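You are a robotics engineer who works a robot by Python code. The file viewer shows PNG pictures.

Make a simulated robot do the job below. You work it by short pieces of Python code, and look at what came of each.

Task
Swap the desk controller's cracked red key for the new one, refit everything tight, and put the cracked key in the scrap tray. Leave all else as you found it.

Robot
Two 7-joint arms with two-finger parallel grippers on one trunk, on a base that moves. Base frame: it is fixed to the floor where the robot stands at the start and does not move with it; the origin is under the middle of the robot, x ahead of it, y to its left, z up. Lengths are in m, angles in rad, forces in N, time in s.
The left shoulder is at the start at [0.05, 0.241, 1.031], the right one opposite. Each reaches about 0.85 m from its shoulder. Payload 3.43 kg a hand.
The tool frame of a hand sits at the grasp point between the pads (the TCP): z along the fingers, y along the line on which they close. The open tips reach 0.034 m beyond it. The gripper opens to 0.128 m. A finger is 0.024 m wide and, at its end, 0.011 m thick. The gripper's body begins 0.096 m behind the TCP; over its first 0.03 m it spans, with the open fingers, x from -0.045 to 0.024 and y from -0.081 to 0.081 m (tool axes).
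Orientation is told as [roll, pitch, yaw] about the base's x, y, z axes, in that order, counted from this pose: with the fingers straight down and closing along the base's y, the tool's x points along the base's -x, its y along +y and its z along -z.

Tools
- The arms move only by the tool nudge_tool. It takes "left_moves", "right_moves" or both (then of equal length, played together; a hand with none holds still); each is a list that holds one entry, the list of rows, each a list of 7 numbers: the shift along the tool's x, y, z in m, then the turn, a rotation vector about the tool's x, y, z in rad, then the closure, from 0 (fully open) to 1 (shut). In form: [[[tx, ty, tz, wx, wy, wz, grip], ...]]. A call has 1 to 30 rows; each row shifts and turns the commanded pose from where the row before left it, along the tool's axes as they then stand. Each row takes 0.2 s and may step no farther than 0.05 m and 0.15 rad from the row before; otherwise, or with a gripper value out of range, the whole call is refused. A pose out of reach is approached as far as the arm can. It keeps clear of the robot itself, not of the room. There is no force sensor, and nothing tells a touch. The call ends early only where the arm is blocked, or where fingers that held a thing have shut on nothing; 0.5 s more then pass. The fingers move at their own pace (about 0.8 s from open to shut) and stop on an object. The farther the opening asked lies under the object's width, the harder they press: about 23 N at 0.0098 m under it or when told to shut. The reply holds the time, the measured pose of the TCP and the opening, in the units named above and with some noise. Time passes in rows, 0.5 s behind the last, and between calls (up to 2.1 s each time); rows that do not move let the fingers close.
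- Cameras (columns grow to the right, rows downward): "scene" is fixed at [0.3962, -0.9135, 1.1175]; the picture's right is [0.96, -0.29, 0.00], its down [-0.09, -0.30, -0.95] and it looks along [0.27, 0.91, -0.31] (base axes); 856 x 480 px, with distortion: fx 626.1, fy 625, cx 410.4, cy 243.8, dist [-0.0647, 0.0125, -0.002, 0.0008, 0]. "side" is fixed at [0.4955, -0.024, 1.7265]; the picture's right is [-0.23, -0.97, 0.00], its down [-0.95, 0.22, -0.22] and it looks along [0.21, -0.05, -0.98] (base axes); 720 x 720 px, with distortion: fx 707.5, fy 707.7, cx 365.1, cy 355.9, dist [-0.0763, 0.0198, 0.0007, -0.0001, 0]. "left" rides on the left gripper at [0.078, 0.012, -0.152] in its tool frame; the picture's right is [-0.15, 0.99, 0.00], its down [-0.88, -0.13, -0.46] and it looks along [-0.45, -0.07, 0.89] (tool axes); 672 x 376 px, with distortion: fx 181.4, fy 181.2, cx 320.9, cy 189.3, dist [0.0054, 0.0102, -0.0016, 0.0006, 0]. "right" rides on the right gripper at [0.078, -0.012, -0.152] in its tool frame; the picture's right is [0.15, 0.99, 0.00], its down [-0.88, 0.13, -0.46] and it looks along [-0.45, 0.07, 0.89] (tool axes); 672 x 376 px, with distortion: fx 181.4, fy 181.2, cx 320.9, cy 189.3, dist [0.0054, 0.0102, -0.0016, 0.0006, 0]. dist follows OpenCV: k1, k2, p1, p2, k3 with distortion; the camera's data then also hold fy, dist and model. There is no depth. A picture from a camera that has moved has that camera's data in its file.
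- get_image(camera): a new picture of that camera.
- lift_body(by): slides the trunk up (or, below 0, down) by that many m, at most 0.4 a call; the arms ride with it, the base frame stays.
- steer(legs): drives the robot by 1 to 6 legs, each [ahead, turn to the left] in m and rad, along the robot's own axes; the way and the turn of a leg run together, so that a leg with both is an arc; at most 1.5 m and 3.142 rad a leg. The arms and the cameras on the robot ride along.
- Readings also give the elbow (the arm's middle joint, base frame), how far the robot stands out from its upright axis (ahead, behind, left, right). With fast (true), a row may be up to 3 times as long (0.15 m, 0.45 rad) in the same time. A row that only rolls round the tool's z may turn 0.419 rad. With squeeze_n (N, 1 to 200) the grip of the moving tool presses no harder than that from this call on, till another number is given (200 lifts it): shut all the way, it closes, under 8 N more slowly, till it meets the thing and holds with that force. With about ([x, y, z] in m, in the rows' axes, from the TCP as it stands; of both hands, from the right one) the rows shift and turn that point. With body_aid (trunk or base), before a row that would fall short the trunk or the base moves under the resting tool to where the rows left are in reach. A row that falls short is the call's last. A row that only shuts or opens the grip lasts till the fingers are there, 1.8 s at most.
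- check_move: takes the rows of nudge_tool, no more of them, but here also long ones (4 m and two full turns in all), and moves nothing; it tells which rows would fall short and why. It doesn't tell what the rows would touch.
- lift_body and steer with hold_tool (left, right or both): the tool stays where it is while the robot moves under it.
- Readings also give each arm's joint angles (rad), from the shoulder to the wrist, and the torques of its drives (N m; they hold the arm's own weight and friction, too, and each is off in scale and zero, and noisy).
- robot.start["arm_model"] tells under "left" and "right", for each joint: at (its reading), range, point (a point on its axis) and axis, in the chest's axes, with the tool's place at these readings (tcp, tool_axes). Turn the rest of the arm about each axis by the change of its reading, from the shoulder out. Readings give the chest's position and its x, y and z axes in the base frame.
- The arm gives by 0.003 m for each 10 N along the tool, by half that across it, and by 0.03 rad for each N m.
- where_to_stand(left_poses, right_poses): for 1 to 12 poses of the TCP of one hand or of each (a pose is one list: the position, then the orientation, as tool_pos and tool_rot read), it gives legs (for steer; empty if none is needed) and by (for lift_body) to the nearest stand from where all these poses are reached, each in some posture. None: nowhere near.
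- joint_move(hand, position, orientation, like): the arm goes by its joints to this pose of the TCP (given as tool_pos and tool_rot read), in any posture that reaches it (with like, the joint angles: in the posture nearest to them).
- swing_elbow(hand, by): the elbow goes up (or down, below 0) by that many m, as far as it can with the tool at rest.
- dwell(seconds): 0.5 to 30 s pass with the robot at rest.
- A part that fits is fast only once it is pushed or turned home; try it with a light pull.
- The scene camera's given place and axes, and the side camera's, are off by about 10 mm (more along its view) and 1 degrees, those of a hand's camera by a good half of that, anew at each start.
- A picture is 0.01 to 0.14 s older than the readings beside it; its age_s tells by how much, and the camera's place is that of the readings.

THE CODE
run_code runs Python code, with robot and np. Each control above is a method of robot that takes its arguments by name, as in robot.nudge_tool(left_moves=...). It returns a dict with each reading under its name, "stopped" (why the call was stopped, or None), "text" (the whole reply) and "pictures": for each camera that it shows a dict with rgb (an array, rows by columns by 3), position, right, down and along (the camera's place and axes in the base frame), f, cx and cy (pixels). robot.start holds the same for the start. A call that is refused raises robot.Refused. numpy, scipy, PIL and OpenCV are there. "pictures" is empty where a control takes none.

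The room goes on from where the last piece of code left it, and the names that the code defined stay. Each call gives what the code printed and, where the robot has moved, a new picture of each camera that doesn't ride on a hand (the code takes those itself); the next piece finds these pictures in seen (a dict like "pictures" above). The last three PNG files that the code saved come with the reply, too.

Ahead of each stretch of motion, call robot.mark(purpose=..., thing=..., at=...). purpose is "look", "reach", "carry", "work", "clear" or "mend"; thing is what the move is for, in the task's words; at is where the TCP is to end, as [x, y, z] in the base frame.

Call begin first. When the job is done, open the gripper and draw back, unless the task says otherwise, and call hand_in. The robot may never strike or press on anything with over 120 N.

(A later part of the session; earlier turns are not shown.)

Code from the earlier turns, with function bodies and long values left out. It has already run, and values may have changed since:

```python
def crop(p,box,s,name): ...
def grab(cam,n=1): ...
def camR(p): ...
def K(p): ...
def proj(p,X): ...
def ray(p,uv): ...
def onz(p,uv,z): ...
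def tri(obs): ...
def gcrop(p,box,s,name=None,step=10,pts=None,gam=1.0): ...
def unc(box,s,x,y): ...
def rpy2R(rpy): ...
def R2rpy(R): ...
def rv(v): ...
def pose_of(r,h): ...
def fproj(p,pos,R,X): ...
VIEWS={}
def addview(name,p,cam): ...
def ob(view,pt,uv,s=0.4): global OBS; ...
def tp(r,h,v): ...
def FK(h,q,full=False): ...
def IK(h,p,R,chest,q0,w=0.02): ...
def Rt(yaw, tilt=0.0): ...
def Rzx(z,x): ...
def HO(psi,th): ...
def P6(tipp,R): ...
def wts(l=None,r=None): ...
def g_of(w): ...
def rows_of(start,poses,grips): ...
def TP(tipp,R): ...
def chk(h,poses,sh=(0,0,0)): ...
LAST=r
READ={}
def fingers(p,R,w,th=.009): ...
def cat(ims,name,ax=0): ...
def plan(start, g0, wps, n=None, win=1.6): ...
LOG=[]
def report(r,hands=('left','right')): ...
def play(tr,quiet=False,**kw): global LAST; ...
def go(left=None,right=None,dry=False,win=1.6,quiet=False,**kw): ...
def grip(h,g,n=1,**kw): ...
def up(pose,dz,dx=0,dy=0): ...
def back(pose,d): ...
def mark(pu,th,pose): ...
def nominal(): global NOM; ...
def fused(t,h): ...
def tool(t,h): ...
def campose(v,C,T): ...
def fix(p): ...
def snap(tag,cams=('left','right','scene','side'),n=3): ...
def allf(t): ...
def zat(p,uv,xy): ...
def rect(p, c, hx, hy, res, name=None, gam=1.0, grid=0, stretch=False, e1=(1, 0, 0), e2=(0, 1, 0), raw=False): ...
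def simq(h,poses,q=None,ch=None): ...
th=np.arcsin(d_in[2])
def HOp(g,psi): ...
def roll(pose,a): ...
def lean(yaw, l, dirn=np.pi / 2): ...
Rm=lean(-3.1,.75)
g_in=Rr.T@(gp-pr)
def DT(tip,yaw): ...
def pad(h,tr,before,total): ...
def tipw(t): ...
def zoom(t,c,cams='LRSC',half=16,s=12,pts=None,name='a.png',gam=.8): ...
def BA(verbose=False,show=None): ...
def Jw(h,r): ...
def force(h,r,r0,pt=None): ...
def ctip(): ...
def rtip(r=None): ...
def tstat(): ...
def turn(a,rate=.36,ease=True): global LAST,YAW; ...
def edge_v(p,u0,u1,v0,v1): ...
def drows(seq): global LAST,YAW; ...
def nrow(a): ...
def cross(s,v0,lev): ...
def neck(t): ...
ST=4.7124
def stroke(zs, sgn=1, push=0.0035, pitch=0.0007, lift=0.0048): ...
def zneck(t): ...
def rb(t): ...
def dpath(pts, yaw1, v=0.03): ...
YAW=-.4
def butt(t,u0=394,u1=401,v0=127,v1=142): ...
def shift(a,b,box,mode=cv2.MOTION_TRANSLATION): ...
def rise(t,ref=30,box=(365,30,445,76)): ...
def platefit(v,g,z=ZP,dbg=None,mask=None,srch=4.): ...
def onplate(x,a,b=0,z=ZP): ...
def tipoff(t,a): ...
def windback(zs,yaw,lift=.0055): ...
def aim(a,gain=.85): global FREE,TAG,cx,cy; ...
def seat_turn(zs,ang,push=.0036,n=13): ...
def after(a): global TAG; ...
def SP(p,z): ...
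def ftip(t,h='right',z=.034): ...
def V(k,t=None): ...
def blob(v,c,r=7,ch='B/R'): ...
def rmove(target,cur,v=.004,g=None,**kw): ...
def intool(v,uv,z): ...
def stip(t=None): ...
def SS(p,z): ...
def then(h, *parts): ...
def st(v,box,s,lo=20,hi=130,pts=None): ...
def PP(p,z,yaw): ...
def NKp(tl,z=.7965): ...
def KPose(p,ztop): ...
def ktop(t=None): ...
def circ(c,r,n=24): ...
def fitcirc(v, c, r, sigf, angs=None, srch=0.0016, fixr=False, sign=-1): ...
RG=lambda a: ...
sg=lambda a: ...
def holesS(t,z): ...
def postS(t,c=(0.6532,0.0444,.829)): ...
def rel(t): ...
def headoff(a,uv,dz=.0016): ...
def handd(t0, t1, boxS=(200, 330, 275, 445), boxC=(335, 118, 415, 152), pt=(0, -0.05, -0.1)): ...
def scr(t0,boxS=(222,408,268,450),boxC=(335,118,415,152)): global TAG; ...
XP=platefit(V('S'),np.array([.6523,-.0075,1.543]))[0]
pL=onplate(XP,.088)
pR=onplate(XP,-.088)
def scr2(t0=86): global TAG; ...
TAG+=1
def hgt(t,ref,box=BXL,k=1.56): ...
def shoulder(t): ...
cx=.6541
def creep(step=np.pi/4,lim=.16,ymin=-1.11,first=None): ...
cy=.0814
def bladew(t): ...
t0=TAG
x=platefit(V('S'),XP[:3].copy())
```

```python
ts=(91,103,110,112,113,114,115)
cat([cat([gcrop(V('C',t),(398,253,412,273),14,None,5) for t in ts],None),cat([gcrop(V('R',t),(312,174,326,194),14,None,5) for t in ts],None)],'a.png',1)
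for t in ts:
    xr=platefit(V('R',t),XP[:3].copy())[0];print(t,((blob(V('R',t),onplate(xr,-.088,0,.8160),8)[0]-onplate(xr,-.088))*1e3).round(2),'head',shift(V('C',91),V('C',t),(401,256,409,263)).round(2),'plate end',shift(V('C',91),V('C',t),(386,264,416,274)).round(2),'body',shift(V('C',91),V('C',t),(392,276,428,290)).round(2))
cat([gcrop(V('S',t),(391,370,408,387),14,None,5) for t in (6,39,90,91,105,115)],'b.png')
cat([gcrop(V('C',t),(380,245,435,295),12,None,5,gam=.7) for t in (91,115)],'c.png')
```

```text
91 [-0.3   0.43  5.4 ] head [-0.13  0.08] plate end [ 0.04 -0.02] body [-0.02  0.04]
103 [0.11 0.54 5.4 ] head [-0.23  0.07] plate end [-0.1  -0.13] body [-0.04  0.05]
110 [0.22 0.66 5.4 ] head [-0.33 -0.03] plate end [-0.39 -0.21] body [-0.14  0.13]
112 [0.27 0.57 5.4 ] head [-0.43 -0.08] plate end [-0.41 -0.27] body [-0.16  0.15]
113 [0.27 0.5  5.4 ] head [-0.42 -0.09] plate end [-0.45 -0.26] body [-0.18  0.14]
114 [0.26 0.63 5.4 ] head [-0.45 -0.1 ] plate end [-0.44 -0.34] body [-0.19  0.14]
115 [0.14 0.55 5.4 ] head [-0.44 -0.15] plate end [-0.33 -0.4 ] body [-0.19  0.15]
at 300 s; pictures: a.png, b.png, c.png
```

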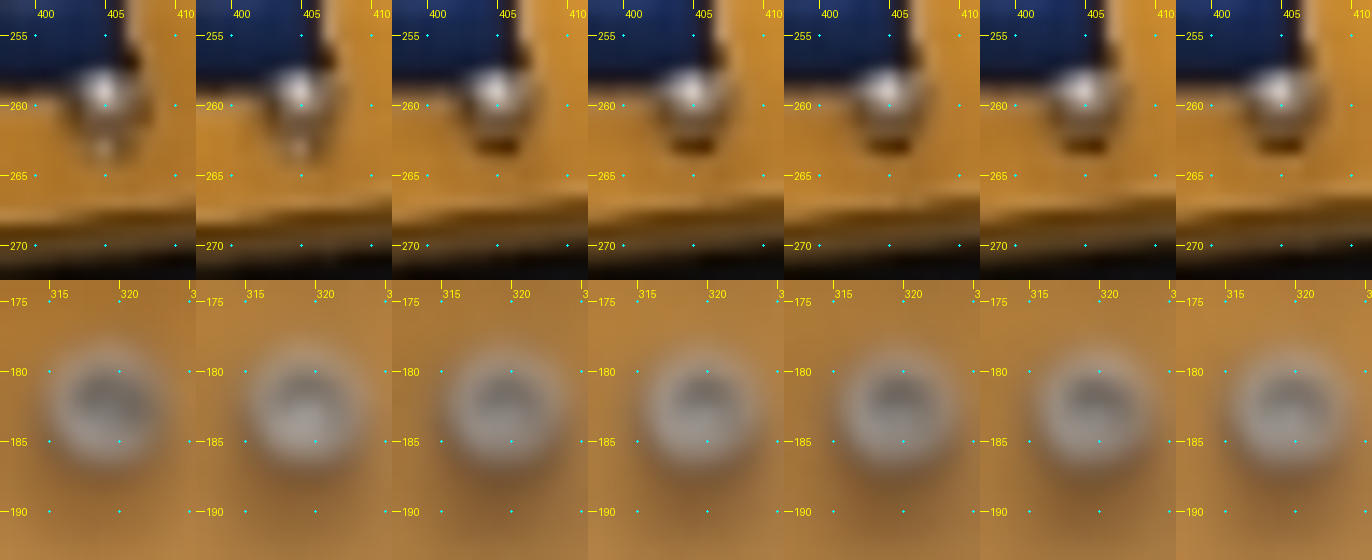

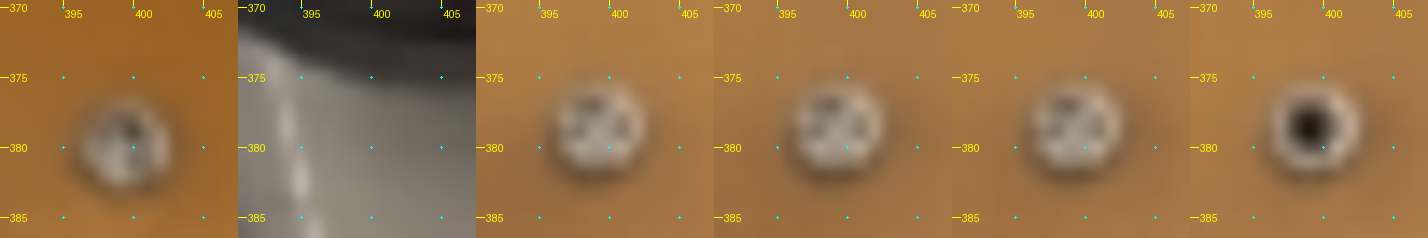

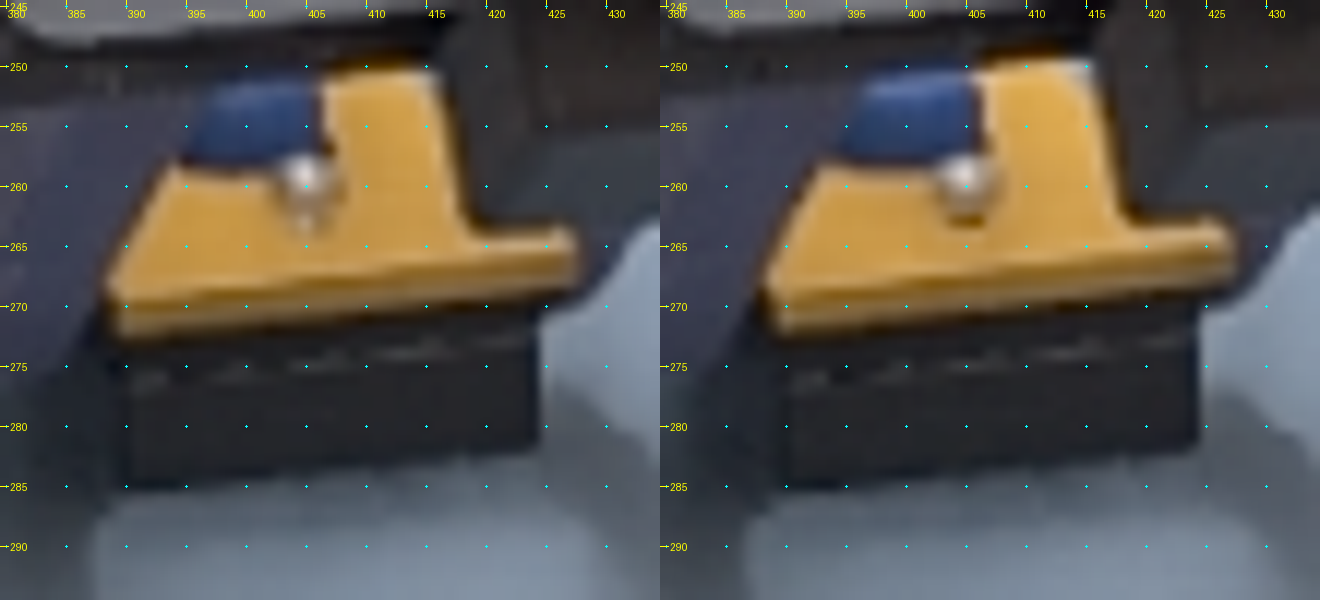

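```python
mark('clear','left screw',DT((cx,cy,.83),YAW))
drows([((cx,cy-.0003,.8075),.045,1),((cx,cy-.0005,.812),0,1),((cx,cy-.0005,.818),0,1)])
cxl,cyl=cx,cy
cx,cy=.6498,-.0958
mark('reach','right screw',DT((cx,cy,.814),3.612))
wl=dpath([(cxl,cyl-.002,.845),(.6535,.06,.857),(.652,.02,.857),(.6505,-.07,.843),(cx,cy,.832),(cx,cy,.8195)],3.612)
go(wl);YAW=3.612;FREE=LAST
TAG+=1;snap(TAG,('right','scene','side','left'),4)
x=platefit(V('S'),XP[:3].copy());print(TAG,x)
print('tipoff',tipoff(TAG,-.088),tipw(TAG),'rise',rise(TAG))
print('earlier seated offsets',[tipoff(t,-.088).round(2) for t in (30,31,32,33,36,38)])
print('head',shift(V('C',91),V('C'),(401,256,409,263)).round(2),'plate end',shift(V('C',91),V('C'),(386,264,416,274)).round(2),'body',shift(V('C',91),V('C'),(392,276,428,290)).round(2))
zoom(TAG,np.r_[pR[:2],.817],'LRC',14,14,None,'a.png')
zoom(TAG,np.r_[pL[:2],.814],'LRS',14,14,None,'b.png')
```

```text
tip [0.6554 0.0794 0.8184] cmd [0.6544 0.0808 0.818 ] F [ 0.2  0.1 -2.3] yaw -0.987 q7 -2.625 tau7 0.01 open 0.0289 rot [ 0.005 -0.004 -0.002]
t 308.7 stopped: None chest z 1.1424
  left [ 0.6482 -0.098   0.9966] err mm [-1.4 -1.   0. ] rot [ 0.    -0.002 -0.003] open 0.0289 
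     q [2.236, -0.134, -1.957, 1.532, -0.841, 1.216, 1.862] tau [17.46, 5.34, 6.1, -2.49, 0.08, 0.06, 0.04]
116 (array([ 0.6516, -0.008 ,  1.5544,  0.0845]), 139, 0.042605400200129796)
tipoff [-1.0823  0.4464] [ 0.6494 -0.096   0.8195] rise 8.5975
Traceback (most recent call last):
  File "code118", line 11, in <module>
    print('earlier seated offsets',[tipoff(t,-.088).round(2) for t in (30,31,32,33,36,38)])
                                    ~~~~~~^^^^^^^^^
  File "code47", line 42, in tipoff
    x,n,e=platefit(VIEWS['L'+str(t)],PG);return (tipw(t)-onplate(x,a))[:2]*1000
                   ~~~~~^^^^^^^^^^^^
KeyError: 'L31'
at 309 s; pictures: scene, side
```

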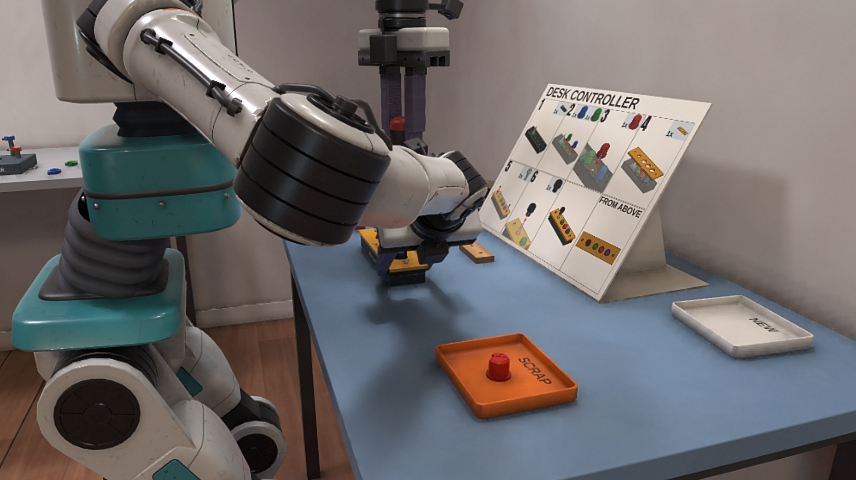

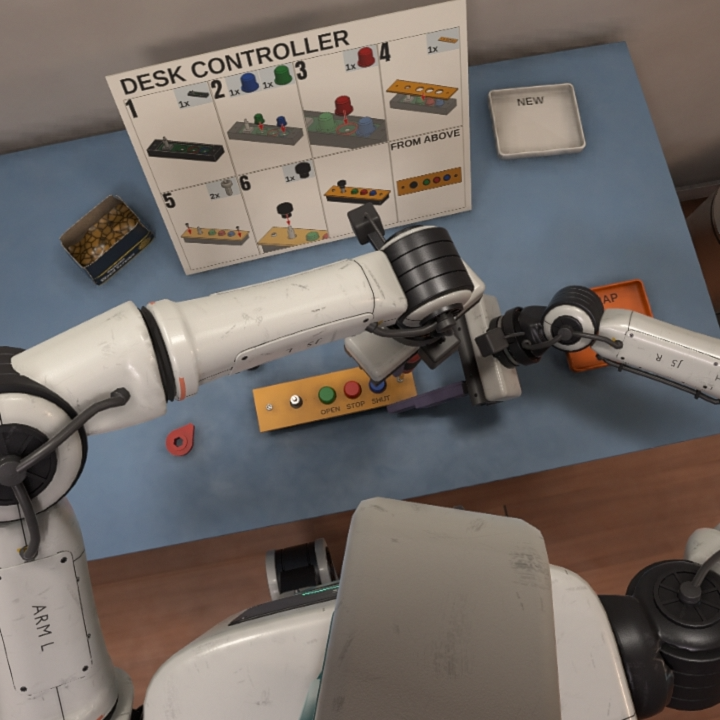

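```python
print('earlier seated offsets',[tipoff(t,-.088).round(2) for t in (30,36,38) if 'L%d'%t in VIEWS])
print('head',shift(V('C',91),V('C'),(401,257,409,263)).round(2),'plate end',shift(V('C',91),V('C'),(386,264,416,274)).round(2),'body',shift(V('C',91),V('C'),(392,276,428,290)).round(2))
xr=platefit(V('R'),XP[:3].copy())[0];print(xr,rel(TAG))
print('left head',blob(V('S'),np.r_[pL[:2],.8135],6)[0],onplate(x[0],.088))
h=onplate(xr,-.088,0,.817)
zoom(TAG,h,'LRC',14,16,[h,np.r_[h[:2],tipw(TAG)[2]],np.r_[h[:2],tipw(TAG)[2]+.015]],'a.png')
zoom(TAG,np.r_[pL[:2],.814],'LRS',14,14,None,'b.png')
```

```text
earlier seated offsets [array([0.03, 0.65]), array([-0.22,  0.04]), array([-0.01, -0.14])]
head [0.26 0.44] plate end [-0.2  -0.18] body [0.09 0.3 ]
[ 0.6526 -0.0078  1.5526  0.0845] (array([ 0.6516, -0.008 ,  1.5544]), 139, array([0.6529, 0.0438]), array([-0.5 ,  0.18]))
left head [0.6536 0.0799 0.8135] [0.653  0.08   0.8106]
at 309 s; pictures: a.png, b.png
```

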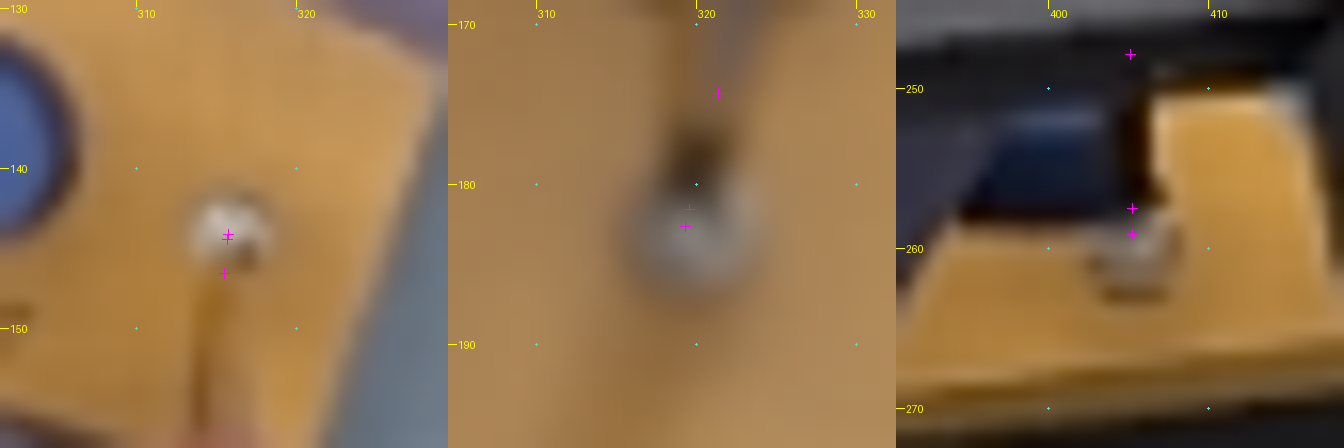

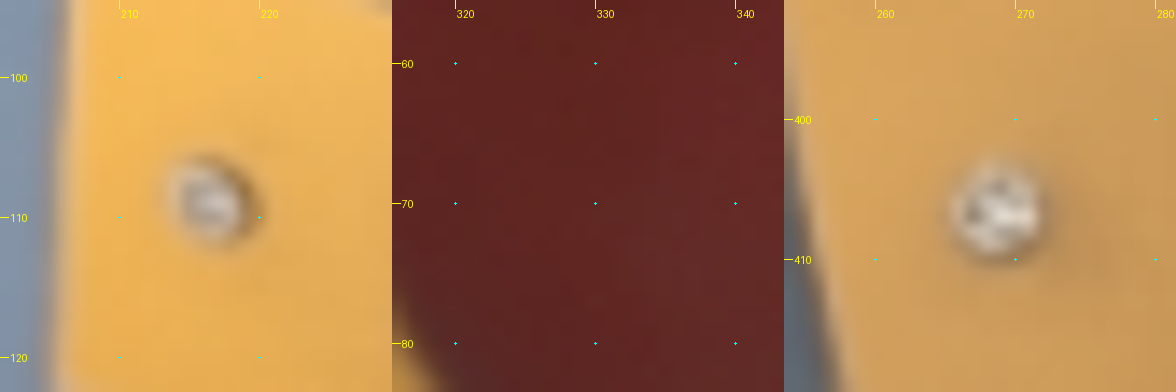

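```python
cx+=.0007;cy-=.0003
mark('work','right screw (tighten with the screwdriver)',DT((cx,cy,.811),3.612))
zs=.814
drows([((cx,cy,zs+.0042),0,1),((cx,cy,zs+.001),0,1),((cx,cy,zs-.0027),0,2)])
o=after(-.088);print('rise',rise(TAG))
zoom(TAG,np.r_[pR[:2],.817],'LRC',14,16,None,'a.png')
if np.abs(o).max()<1.1 and rise(TAG)<4.2:
    drows([((cx,cy,zs-.0039),-ST,13)])
    after(-.088);TR1=TAG
    zoom(TAG,np.r_[pR[:2],.817],'LRC',14,16,None,'b.png')
```

```text
tip [ 0.6494 -0.0957  0.8144] cmd [ 0.6505 -0.0961  0.8113] F [-0.6  0.4  6.6] yaw 3.612 q7 1.862 tau7 0.05 open 0.0289 rot [ 0.002  0.001 -0.004]
  end 117 off [0.18 0.51] z 0.814
rise 2.471318359375
tip [ 0.65   -0.0957  0.8145] cmd [ 0.6505 -0.0961  0.8101] F [-0.1  0.7  4.2] yaw -1.100 q7 -2.637 tau7 0.0 open 0.0289 rot [-0.001  0.003  0.003]
  end 118 off [ 0.73 -0.33] z 0.8136
at 313 s; pictures: scene, side, a.png, b.png
```

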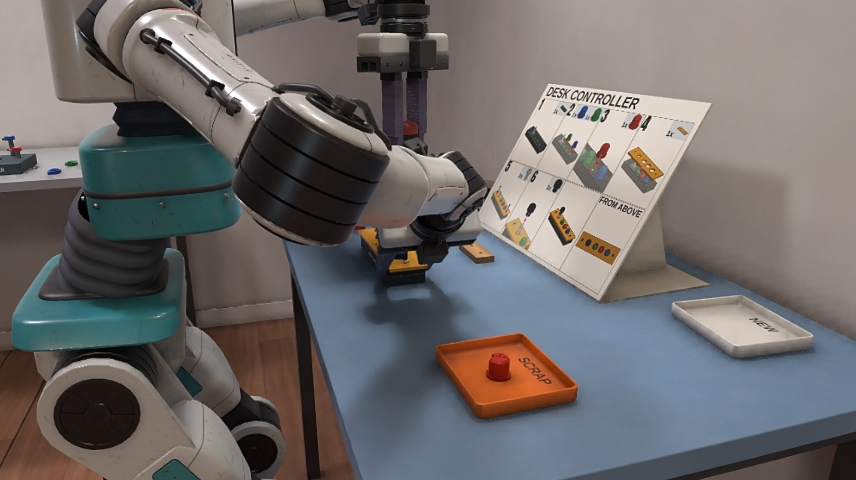

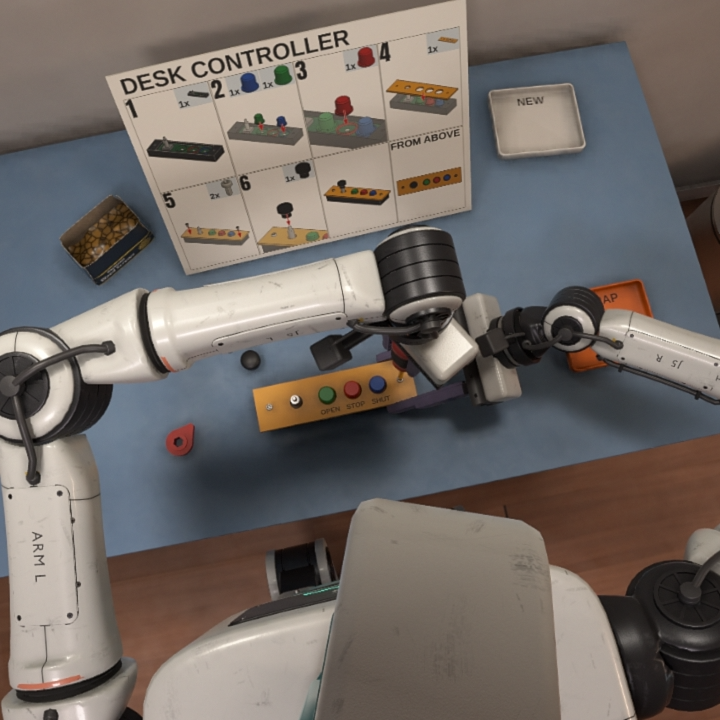

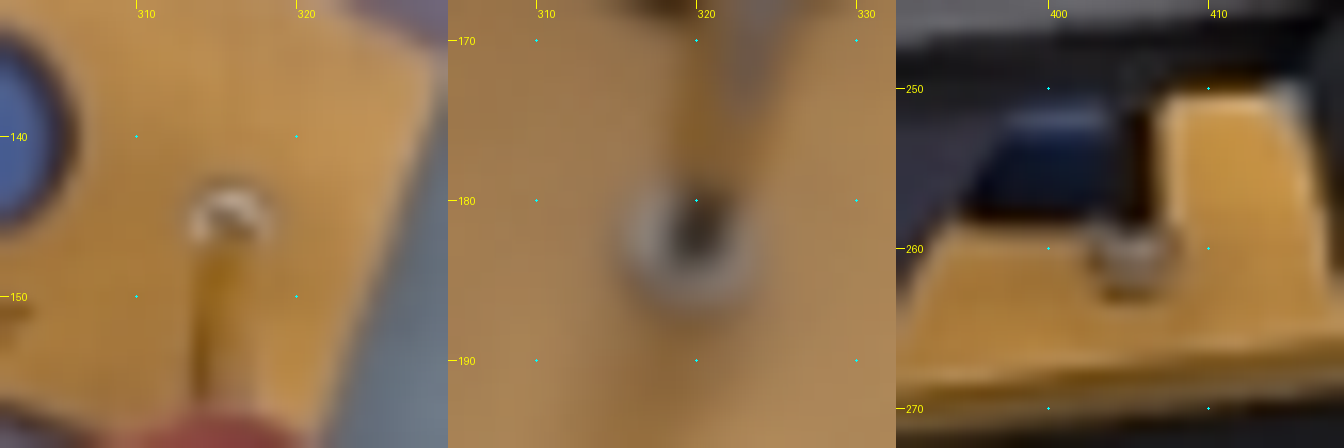

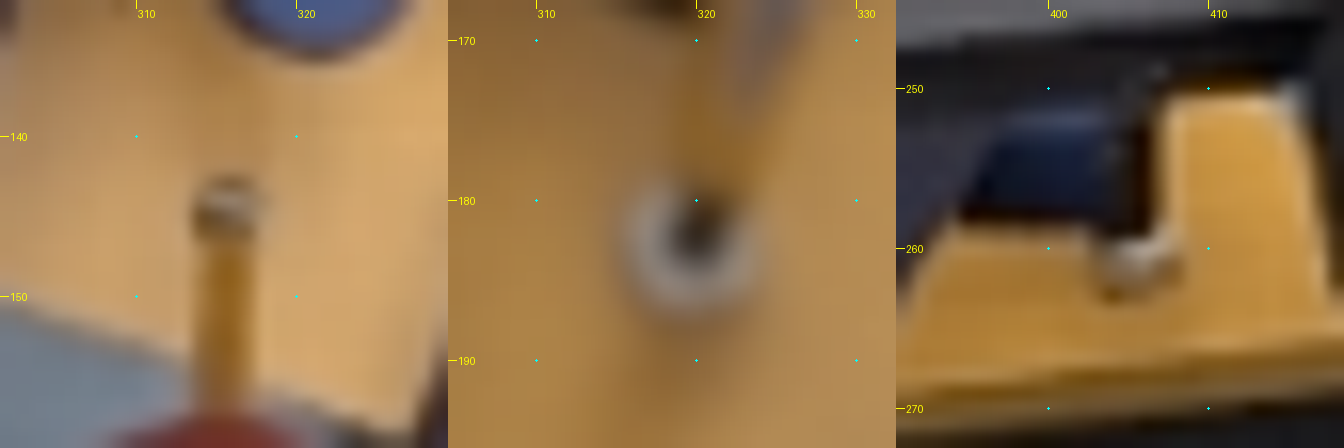

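```python
BXR=(360,30,447,74)
zs=.8133
for k in range(4):
    windback(zs,3.612);aim(-.088,.6)
    seat_turn(zs,-ST,.004);o=after(-.088);h=hgt(TAG,TR1,BXR,1.28);print('height vs first',h)
    zs-=.000525
    if abs(LAST['left_joint torques'][6])>.2 or np.abs(o).max()>1.5 or abs(h+.525*(k+1))>.7: break
zoom(TAG,np.r_[pR[:2],.817],'LRC',14,16,None,'b.png')
```

```text
tip [ 0.6498 -0.0961  0.8187] cmd [ 0.6505 -0.0961  0.8188] F [-0.3  0.1  1.4] yaw 3.612 q7 1.854 tau7 0.01 open 0.0289 rot [-0.001 -0.004 -0.008]
  hover 119 off [0.19 0.43]
tip [ 0.6515 -0.0972  0.8122] cmd [ 0.6504 -0.0964  0.809 ] F [0.3 0.1 5.9] yaw -1.100 q7 -2.642 tau7 0.0 open 0.0289 rot [-0.005 -0.004 -0.004]
  end 120 off [ 0.85 -0.05] z 0.8123
height vs first -0.57
tip [ 0.6508 -0.0983  0.8184] cmd [ 0.6504 -0.0964  0.8183] F [ 0.1 -0.2 -1.5] yaw 3.612 q7 1.834 tau7 -0.01 open 0.0289 rot [-0.004  0.    -0.007]
  hover 121 off [ 1.04 -0.85]
tip [ 0.6509 -0.0955  0.8117] cmd [ 0.6498 -0.0958  0.8085] F [0.3 0.6 8. ] yaw -1.100 q7 -2.642 tau7 -0.01 open 0.0289 rot [-0.005 -0.003 -0.001]
  end 122 off [ 0.87 -0.04] z 0.8114
height vs first -1.36
tip [ 0.65   -0.0963  0.817 ] cmd [ 0.6498 -0.0958  0.8177] F [ 0.  -0.  -0.1] yaw 3.612 q7 1.834 tau7 -0.01 open 0.0289 rot [ 0.    -0.003 -0.002]
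  hover 123 off [ 0.56 -0.21]
tip [ 0.6507 -0.0974  0.8108] cmd [ 0.6494 -0.0957  0.808 ] F [0.4 0.1 4.1] yaw -1.100 q7 -2.642 tau7 0.0 open 0.0289 rot [-0.001 -0.004  0.   ]
  end 124 off [ 0.9  -0.09] z 0.8111
height vs first -1.98
tip [ 0.6501 -0.0959  0.8162] cmd [ 0.6494 -0.0957  0.8172] F [-0.3  0.4  1.1] yaw 3.612 q7 1.827 tau7 -0.02 open 0.0289 rot [ 0.     0.    -0.003]
  hover 125 off [-0.77  0.63]
tip [ 0.6508 -0.0965  0.8114] cmd [ 0.6499 -0.0961  0.8075] F [1.1 0.8 8.7] yaw -1.100 q7 -2.648 tau7 -0.06 open 0.0289 rot [ 0.001 -0.003  0.   ]
  end 126 off [ 1.01 -0.21] z 0.811
height vs first -2.73
at 342 s; pictures: scene, side, b.png
```

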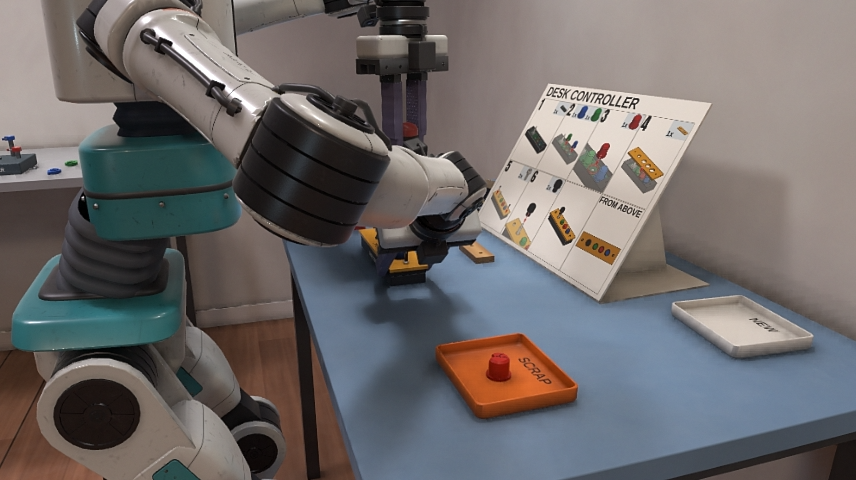

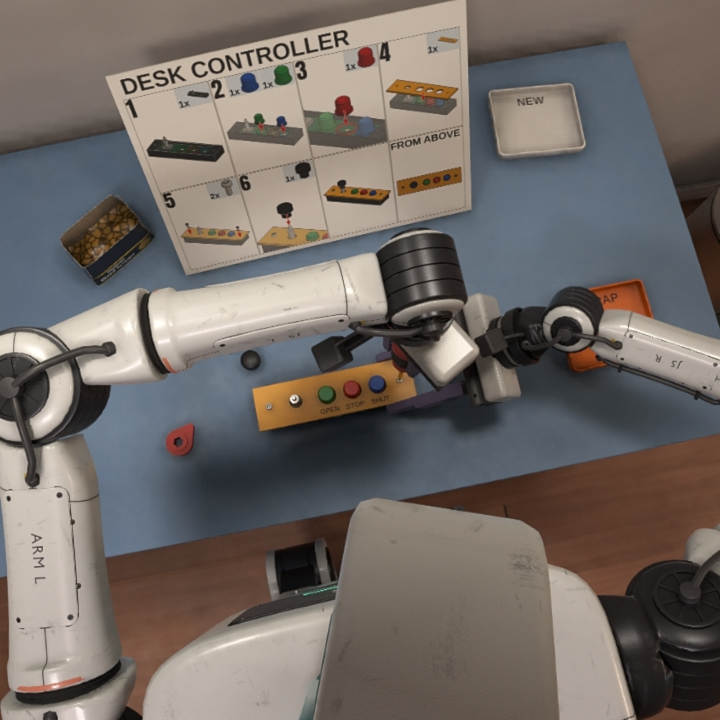

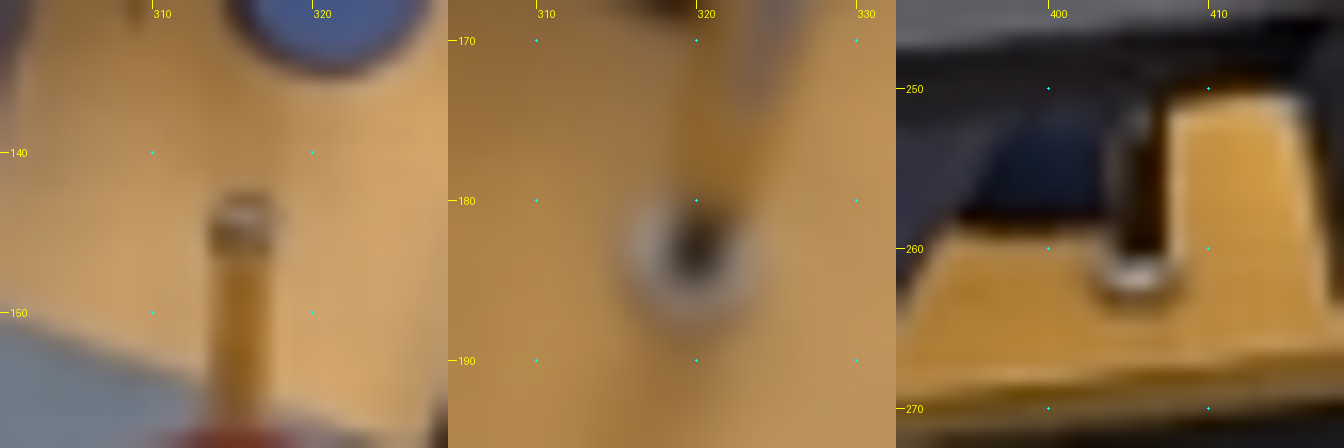

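```python
zs=.8109
windback(zs,3.612);aim(-.088,.5)
drows([((cx,cy,zs+.0042),0,1),((cx,cy,zs+.0015),0,1),((cx,cy,zs-.005),0,1),((cx,cy,zs-.0054),-1.5,5)])
rec=[(YAW,LAST['left_joint torques'][6])]
while YAW>-.9 and LAST['left_joint torques'][6]>-.4:
    a=.8 if LAST['left_joint torques'][6]>-.14 else .4
    drows([(ctip()-[0,0,.0002],-a,int(round(a/.4)))]);rec.append((YAW,LAST['left_joint torques'][6]))
o=after(-.088);print(np.array(rec))
zoom(TAG,np.r_[pR[:2],.817],'LRC',14,16,None,'b.png')
```

```text
tip [ 0.6497 -0.0946  0.8154] cmd [ 0.6499 -0.0961  0.8164] F [-0.1 -0.   1.3] yaw 3.612 q7 1.824 tau7 -0.01 open 0.0289 rot [-0.003  0.001 -0.005]
  hover 127 off [-0.29 -0.55]
tip [ 0.6522 -0.0938  0.8108] cmd [ 0.65   -0.0958  0.8055] F [ 0.5  1.8 12.1] yaw 2.112 q7 0.476 tau7 -0.15 open 0.0289 rot [ 0.006 -0.009  0.001]
tip [ 0.6525 -0.0953  0.8111] cmd [ 0.65   -0.0958  0.8053] F [ 1.   1.4 12.4] yaw 1.712 q7 0.112 tau7 -0.18 open 0.0289 rot [ 0.003 -0.013  0.005]
tip [ 0.6524 -0.0953  0.8102] cmd [ 0.65   -0.0958  0.8051] F [ 0.9  1.7 10.8] yaw 1.312 q7 -0.276 tau7 -0.29 open 0.0289 rot [ 0.004 -0.004  0.01 ]
tip [ 0.6518 -0.0963  0.8106] cmd [ 0.65   -0.0958  0.8049] F [ 0.7  0.9 10.8] yaw 0.912 q7 -0.663 tau7 -0.32 open 0.0289 rot [-0.001 -0.011  0.008]
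tip [ 0.6517 -0.0969  0.8106] cmd [ 0.65   -0.0958  0.8047] F [ 1.2  0.8 13.5] yaw 0.512 q7 -1.042 tau7 -0.43 open 0.0289 rot [-0.001 -0.01   0.016]
  end 128 off [2.33 0.23] z 0.8105
[[ 2.112 -0.15 ]
 [ 1.712 -0.18 ]
 [ 1.312 -0.29 ]
 [ 0.912 -0.32 ]
 [ 0.512 -0.43 ]]
at 350 s; pictures: scene, side, b.png
```

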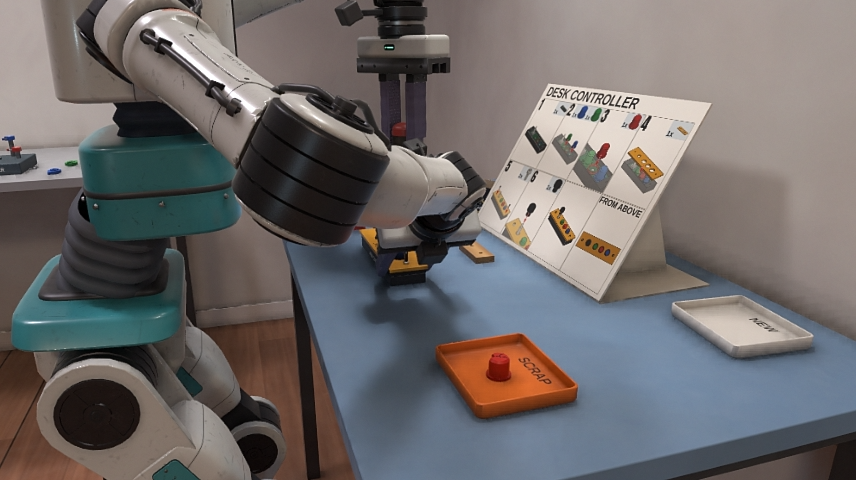

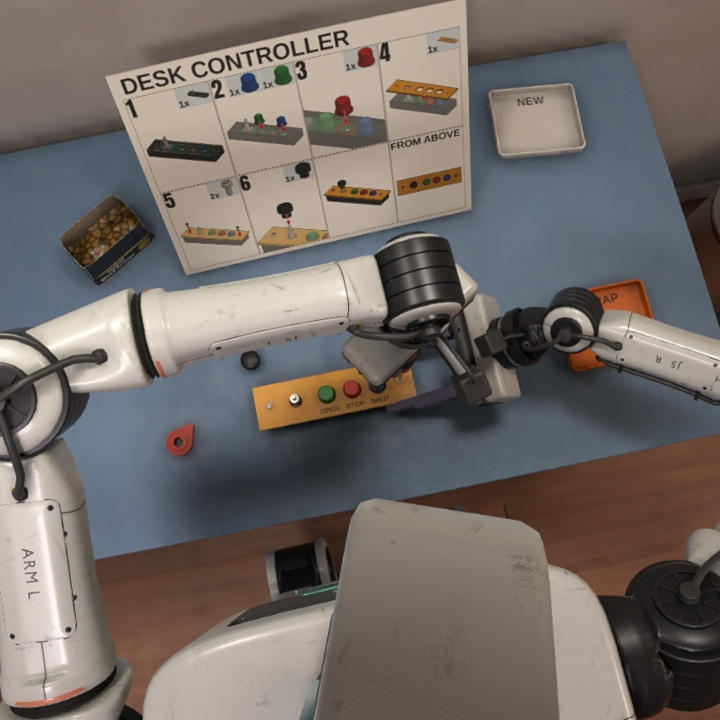

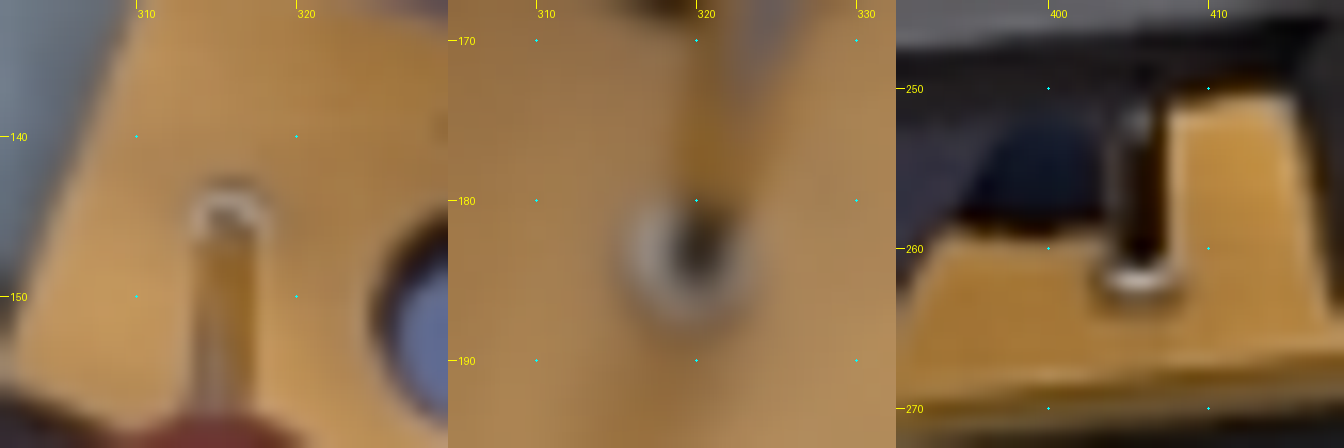

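```python
for k in range(2):
    drows([(ctip()-[0,0,.0002],-.25,1)])
    if not(-.6<LAST['left_joint torques'][6]<-.28): break
o=after(-.088)
zoom(TAG,np.r_[pR[:2],.817],'LRC',14,16,None,'b.png')
cat([gcrop(V('C',t),(395,253,415,275),24,None,5) for t in (16,TAG)],'a.png')
for i,(r,c) in enumerate(LOG[:16]): print(i,r['time_s'],c['left'][0].round(4),r['left_tool_pos'],r['left_tool_rot'],r['left_opening'],r['left_joint torques'],'|',c['right'][0].round(4),r['right_tool_pos'],r['right_tool_rot'],r['right_opening'],r['right_joint angles'])
print([(k,READ[k[1:]]['time_s']) for k in VIEWS if k[1:].isdigit() and int(k[1:])<=13])
print(g_in,th,Rm)
```

```text
tip [ 0.6531 -0.0955  0.8113] cmd [ 0.65   -0.0958  0.8045] F [ 1.   1.1 11.6] yaw 0.262 q7 -1.297 tau7 -0.18 open 0.0289 rot [ 0.006 -0.007  0.007]
  end 129 off [ 2.09 -0.  ] z 0.8104
0 7.9 [0.6509 0.0434 0.917 ] [0.6507, 0.043, 0.9169] [0.002, -0.002, 0.003] 0.0511 [17.65, 0.16, 7.83, 0.17, 0.02, -0.05, 0.02] | [ 0.6455 -0.1282  0.8688] [0.6458, -0.1283, 0.8694] [-0.004, 0.899, -1.613] 0.0861 [0.89, 1.234, -1.255, 2.115, -1.173, 0.773, -1.037]
1 9.3 [0.6515 0.0433 0.87  ] [0.6518, 0.043, 0.8694] [0.002, -0.002, 0.001] 0.0403 [18.52, -0.13, 7.97, 0.45, 0.08, 0.01, 0.07] | [ 0.6467 -0.1048  0.8211] [0.6487, -0.1053, 0.8205] [-0.004, 0.9, -1.603] 0.0723 [0.827, 1.117, -1.309, 2.035, -1.269, 0.705, -1.051]
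2 10.4 [0.6515 0.0433 0.87  ] [0.652, 0.0438, 0.8693] [0.003, -0.005, 0.003] 0.0252 [18.34, -1.95, 8.11, 0.36, 0.12, -0.74, -0.01] | [ 0.6467 -0.1048  0.8211] [0.6484, -0.1057, 0.8204] [-0.006, 0.902, -1.603] 0.0579 [0.826, 1.117, -1.309, 2.035, -1.269, 0.705, -1.051]
3 11.6 [0.6515 0.0433 0.878 ] [0.6533, 0.043, 0.8798] [0.0, -0.004, 0.002] 0.0252 [17.72, -0.84, 8.33, 0.47, 0.14, -0.6, -0.03] | [ 0.6467 -0.1048  0.8211] [0.6489, -0.1047, 0.8213] [0.002, 0.896, -1.601] 0.0579 [0.831, 1.115, -1.311, 2.037, -1.283, 0.705, -1.038]
4 13.9 [0.725 0.095 0.825] [0.7252, 0.0936, 0.825] [-0.001, -0.002, 0.002] 0.0252 [20.1, 0.1, 8.23, 0.69, 0.1, 0.11, 0.05] | [ 0.6467 -0.1048  0.8211] [0.6488, -0.1047, 0.8213] [0.002, 0.896, -1.599] 0.0579 [0.831, 1.115, -1.311, 2.039, -1.281, 0.703, -1.04]
5 14.5 [0.725  0.095  0.8222] [0.7244, 0.0938, 0.8229] [-0.001, -0.002, 0.002] 0.0252 [19.21, -0.71, 7.91, 0.66, 0.01, -0.05, 0.04] | [ 0.6467 -0.1048  0.8211] [0.6488, -0.1047, 0.8213] [0.002, 0.896, -1.601] 0.0579 [0.831, 1.115, -1.311, 2.039, -1.281, 0.703, -1.04]
6 15.3 [0.725  0.095  0.8222] [0.7244, 0.0938, 0.8228] [-0.001, -0.002, 0.002] 0.0425 [19.64, -0.63, 7.86, 0.62, 0.04, 0.07, 0.04] | [ 0.6467 -0.1048  0.8211] [0.6487, -0.1042, 0.8214] [0.002, 0.896, -1.601] 0.0739 [0.829, 1.117, -1.312, 2.042, -1.285, 0.702, -1.037]
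7 20.9 [0.68 0.19 1.07] [0.6811, 0.1915, 1.0677] [-0.002, -0.002, 0.003] 0.0544 [16.44, -1.27, 7.4, -1.18, 0.05, -0.02, 0.03] | [0.8223 0.1145 0.8717] [0.8224, 0.1137, 0.8722] [0.006, -0.346, 1.617] 0.0598 [1.426, -0.052, -1.48, 0.937, -1.529, 1.29, 2.473]
8 22.4 [0.68 0.19 1.07] [0.681, 0.1913, 1.0676] [-0.002, -0.002, 0.003] 0.0544 [16.3, -1.86, 7.3, -1.52, 0.08, 0.04, 0.05] | [0.823  0.1344 0.8198] [0.823, 0.135, 0.8176] [0.009, -0.35, 1.618] 0.0514 [1.34, -0.157, -1.515, 0.766, -1.555, 1.211, 2.393]
9 23.0 [0.68 0.19 1.07] [0.681, 0.1913, 1.0676] [-0.002, -0.002, 0.003] 0.0544 [16.37, -1.52, 7.18, -1.7, 0.01, 0.06, 0.04] | [0.823  0.1344 0.8198] [0.823, 0.1338, 0.8176] [-0.001, -0.347, 1.624] 0.0327 [1.342, -0.148, -1.518, 0.785, -1.562, 1.206, 2.405]
10 28.6 [0.68 0.19 1.07] [0.681, 0.1914, 1.0676] [-0.002, -0.002, 0.003] 0.0544 [16.38, -2.43, 6.9, -1.48, 0.04, 0.07, 0.06] | [0.7446 0.0245 0.9955] [0.7458, 0.0253, 0.9944] [0.003, 1.161, -1.585] 0.0327 [0.981, 0.651, -0.967, 1.806, -1.276, 0.92, -0.75]
11 30.9 [0.7462 0.0465 1.058 ] [0.7495, 0.046, 1.0583] [-0.001, 0.0, -0.017] 0.0544 [20.38, 0.67, 7.54, -1.08, 0.02, 0.03, 0.02] | [0.7446 0.0245 0.9955] [0.7461, 0.0254, 0.9944] [0.0, 1.157, -1.59] 0.0327 [0.983, 0.651, -0.967, 1.806, -1.276, 0.92, -0.745]
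12 32.6 [0.7443 0.047  1.002 ] [0.7459, 0.0472, 1.0001] [0.001, -0.002, -0.015] 0.0462 [20.16, 0.13, 7.6, -0.99, -0.06, -0.04, -0.02] | [0.7446 0.0245 0.9955] [0.746, 0.0254, 0.9945] [0.001, 1.157, -1.59] 0.0327 [0.983, 0.651, -0.967, 1.806, -1.276, 0.92, -0.745]
13 33.7 [0.7443 0.047  1.002 ] [0.7453, 0.0479, 1.0016] [0.003, -0.004, -0.013] 0.0289 [20.9, -0.31, 8.05, -0.6, 0.17, -0.11, 0.09] | [0.7446 0.0245 0.9955] [0.746, 0.0253, 0.9944] [0.0, 1.157, -1.59] 0.0327 [0.983, 0.651, -0.967, 1.806, -1.276, 0.92, -0.747]
14 34.5 [0.7443 0.047  1.002 ] [0.7452, 0.0477, 1.0012] [0.004, -0.001, -0.013] 0.0289 [20.94, -0.37, 8.19, -0.89, 0.02, 0.07, 0.05] | [0.7446 0.0245 0.9955] [0.7461, 0.0252, 0.9945] [0.0, 1.157, -1.59] 0.0579 [0.983, 0.651, -0.967, 1.806, -1.274, 0.92, -0.747]
15 37.7 [0.6537 0.0803 0.9959] [0.6554, 0.0806, 0.996] [-0.001, -0.004, -1.201] 0.0289 [17.59, -0.77, 7.56, -0.79, 0.04, 0.1, 0.09] | [ 0.6467 -0.1048  0.8211] [0.6488, -0.1055, 0.8206] [-0.005, 0.9, -1.607] 0.0735 [0.602, 1.077, -1.035, 2.033, -1.361, 0.815, -1.011]
[('S0', 0.0), ('C0', 0.0), ('L0', 0.0), ('R0', 0.0), ('L1', 4.5), ('R1', 4.5), ('C1', 4.5), ('S1', 4.5), ('L2', 7.9), ('R2', 7.9), ('C2', 7.9), ('S2', 7.9), ('L3', 10.4), ('R3', 10.4), ('C3', 10.4), ('S3', 10.4), ('L4', 11.6), ('R4', 11.6), ('C4', 11.6), ('S4', 11.6), ('L5', 13.9), ('R5', 13.9), ('C5', 13.9), ('S5', 13.9), ('L6', 20.9), ('R6', 20.9), ('C6', 20.9), ('S6', 20.9), ('R7', 23.0), ('C7', 23.0), ('L7', 23.0), ('L8', 28.6), ('R8', 28.6), ('C8', 28.6), ('S8', 28.6), ('L9', 30.9), ('R9', 30.9), ('L10', 32.6), ('R10', 32.6), ('L11', 33.7), ('R11', 33.7), ('L12', 38.7), ('R12', 38.7), ('C12', 38.7), ('S12', 38.7), ('L13', 40.1), ('R13', 40.1)]
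[-0.0014  0.      0.023 ] 0.41516619998377197 [[ 0.9991  0.0416  0.    ]
 [ 0.0304 -0.7311  0.6816]
 [ 0.0283 -0.681  -0.7317]]
at 351 s; pictures: scene, side, b.png, a.png
```

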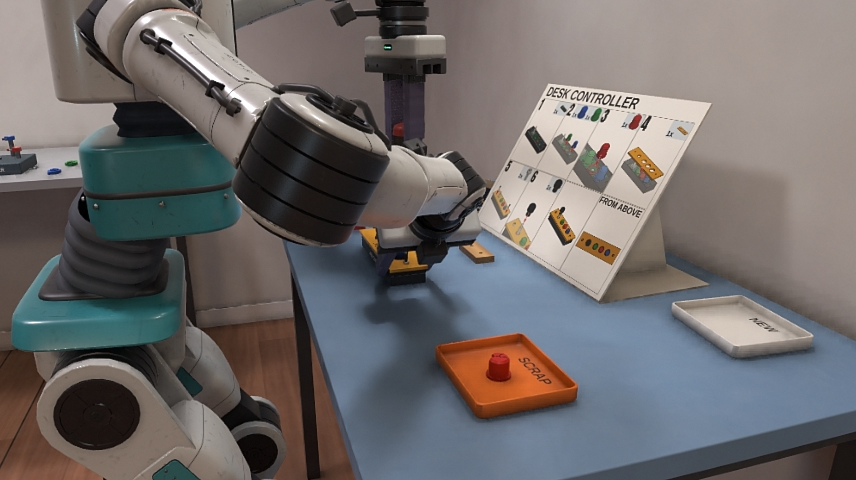

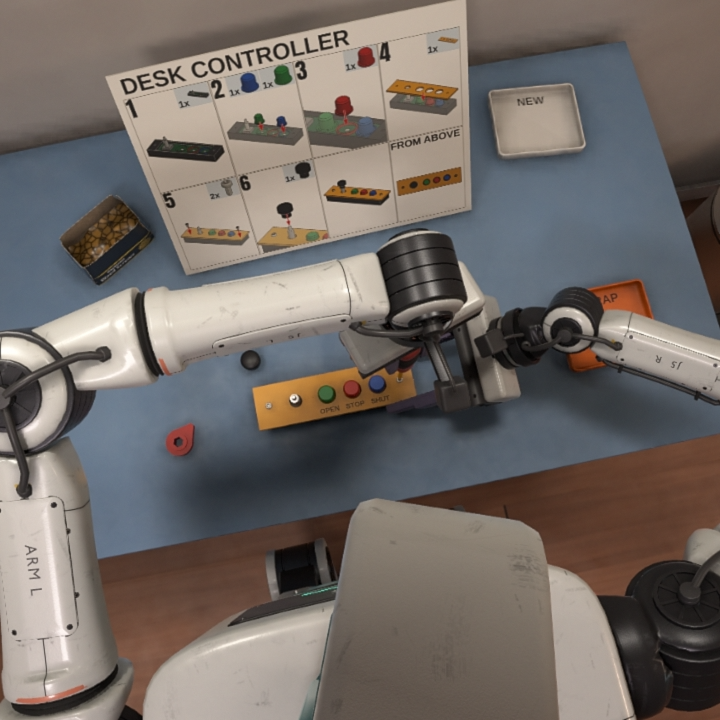

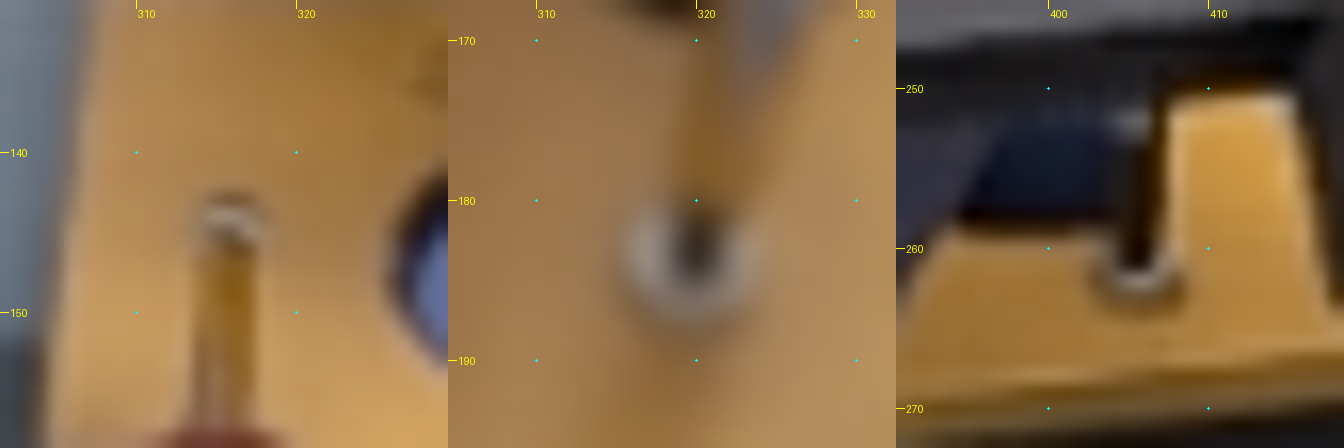

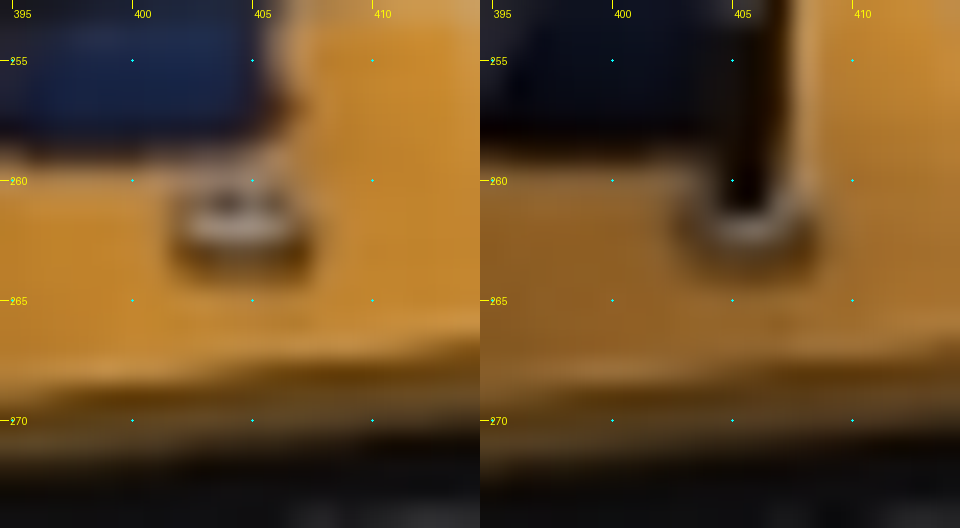

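```python
snap(TAG,('scene','right','left','side'),8)
ts=(126,128,129)
cat([gcrop(V('C',t),(397,247,413,269),28,None,5,gam=.6) for t in ts],'a.png')
cat([gcrop(V('R',t),(300,80,375,195),6,None,10,gam=.7) for t in ts],'b.png')
cat([gcrop(V('R',t),(310,165,330,192),22,None,5,gam=.7) for t in ts],'c.png')
for t in (118,120,122,124,126,128,129):
    print(t,'neck in R',shift(V('R',128),V('R',t),(316,85,368,112)).round(2),'plate in R',shift(V('R',128),V('R',t),(290,192,345,212)).round(2),'wrist in C',shift(V('C',128),V('C',t),(378,2,428,28)).round(2),'handle in L',shift(V('L',128),V('L',t),(297,160,325,200)).round(2))
```

```text
118 neck in R [2.84 0.4 ] plate in R [-0.06 -0.3 ] wrist in C [ 2.64 -2.4 ] handle in L [-0.25 -0.97]
120 neck in R [1.77 1.02] plate in R [-0.15 -0.28] wrist in C [ 2.07 -2.31] handle in L [-0.32 -1.  ]
122 neck in R [1.79 1.71] plate in R [-0.12 -0.3 ] wrist in C [ 2.35 -2.02] handle in L [-0.28 -1.02]
124 neck in R [1.27 3.24] plate in R [-0.17 -0.27] wrist in C [ 2.07 -0.77] handle in L [-0.3 -1.1]
126 neck in R [1.63 3.61] plate in R [-0.16 -0.23] wrist in C [ 2.51 -1.13] handle in L [-0.25 -1.23]
128 neck in R [-0.02 -0.08] plate in R [-0.01 -0.02] wrist in C [ 0.02 -0.03] handle in L [-0.1   0.07]
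129 neck in R [1.67 1.4 ] plate in R [0.41 0.07] wrist in C [1.54 0.12] handle in L [-0.11  0.15]
at 351 s; pictures: a.png, b.png, c.png
```

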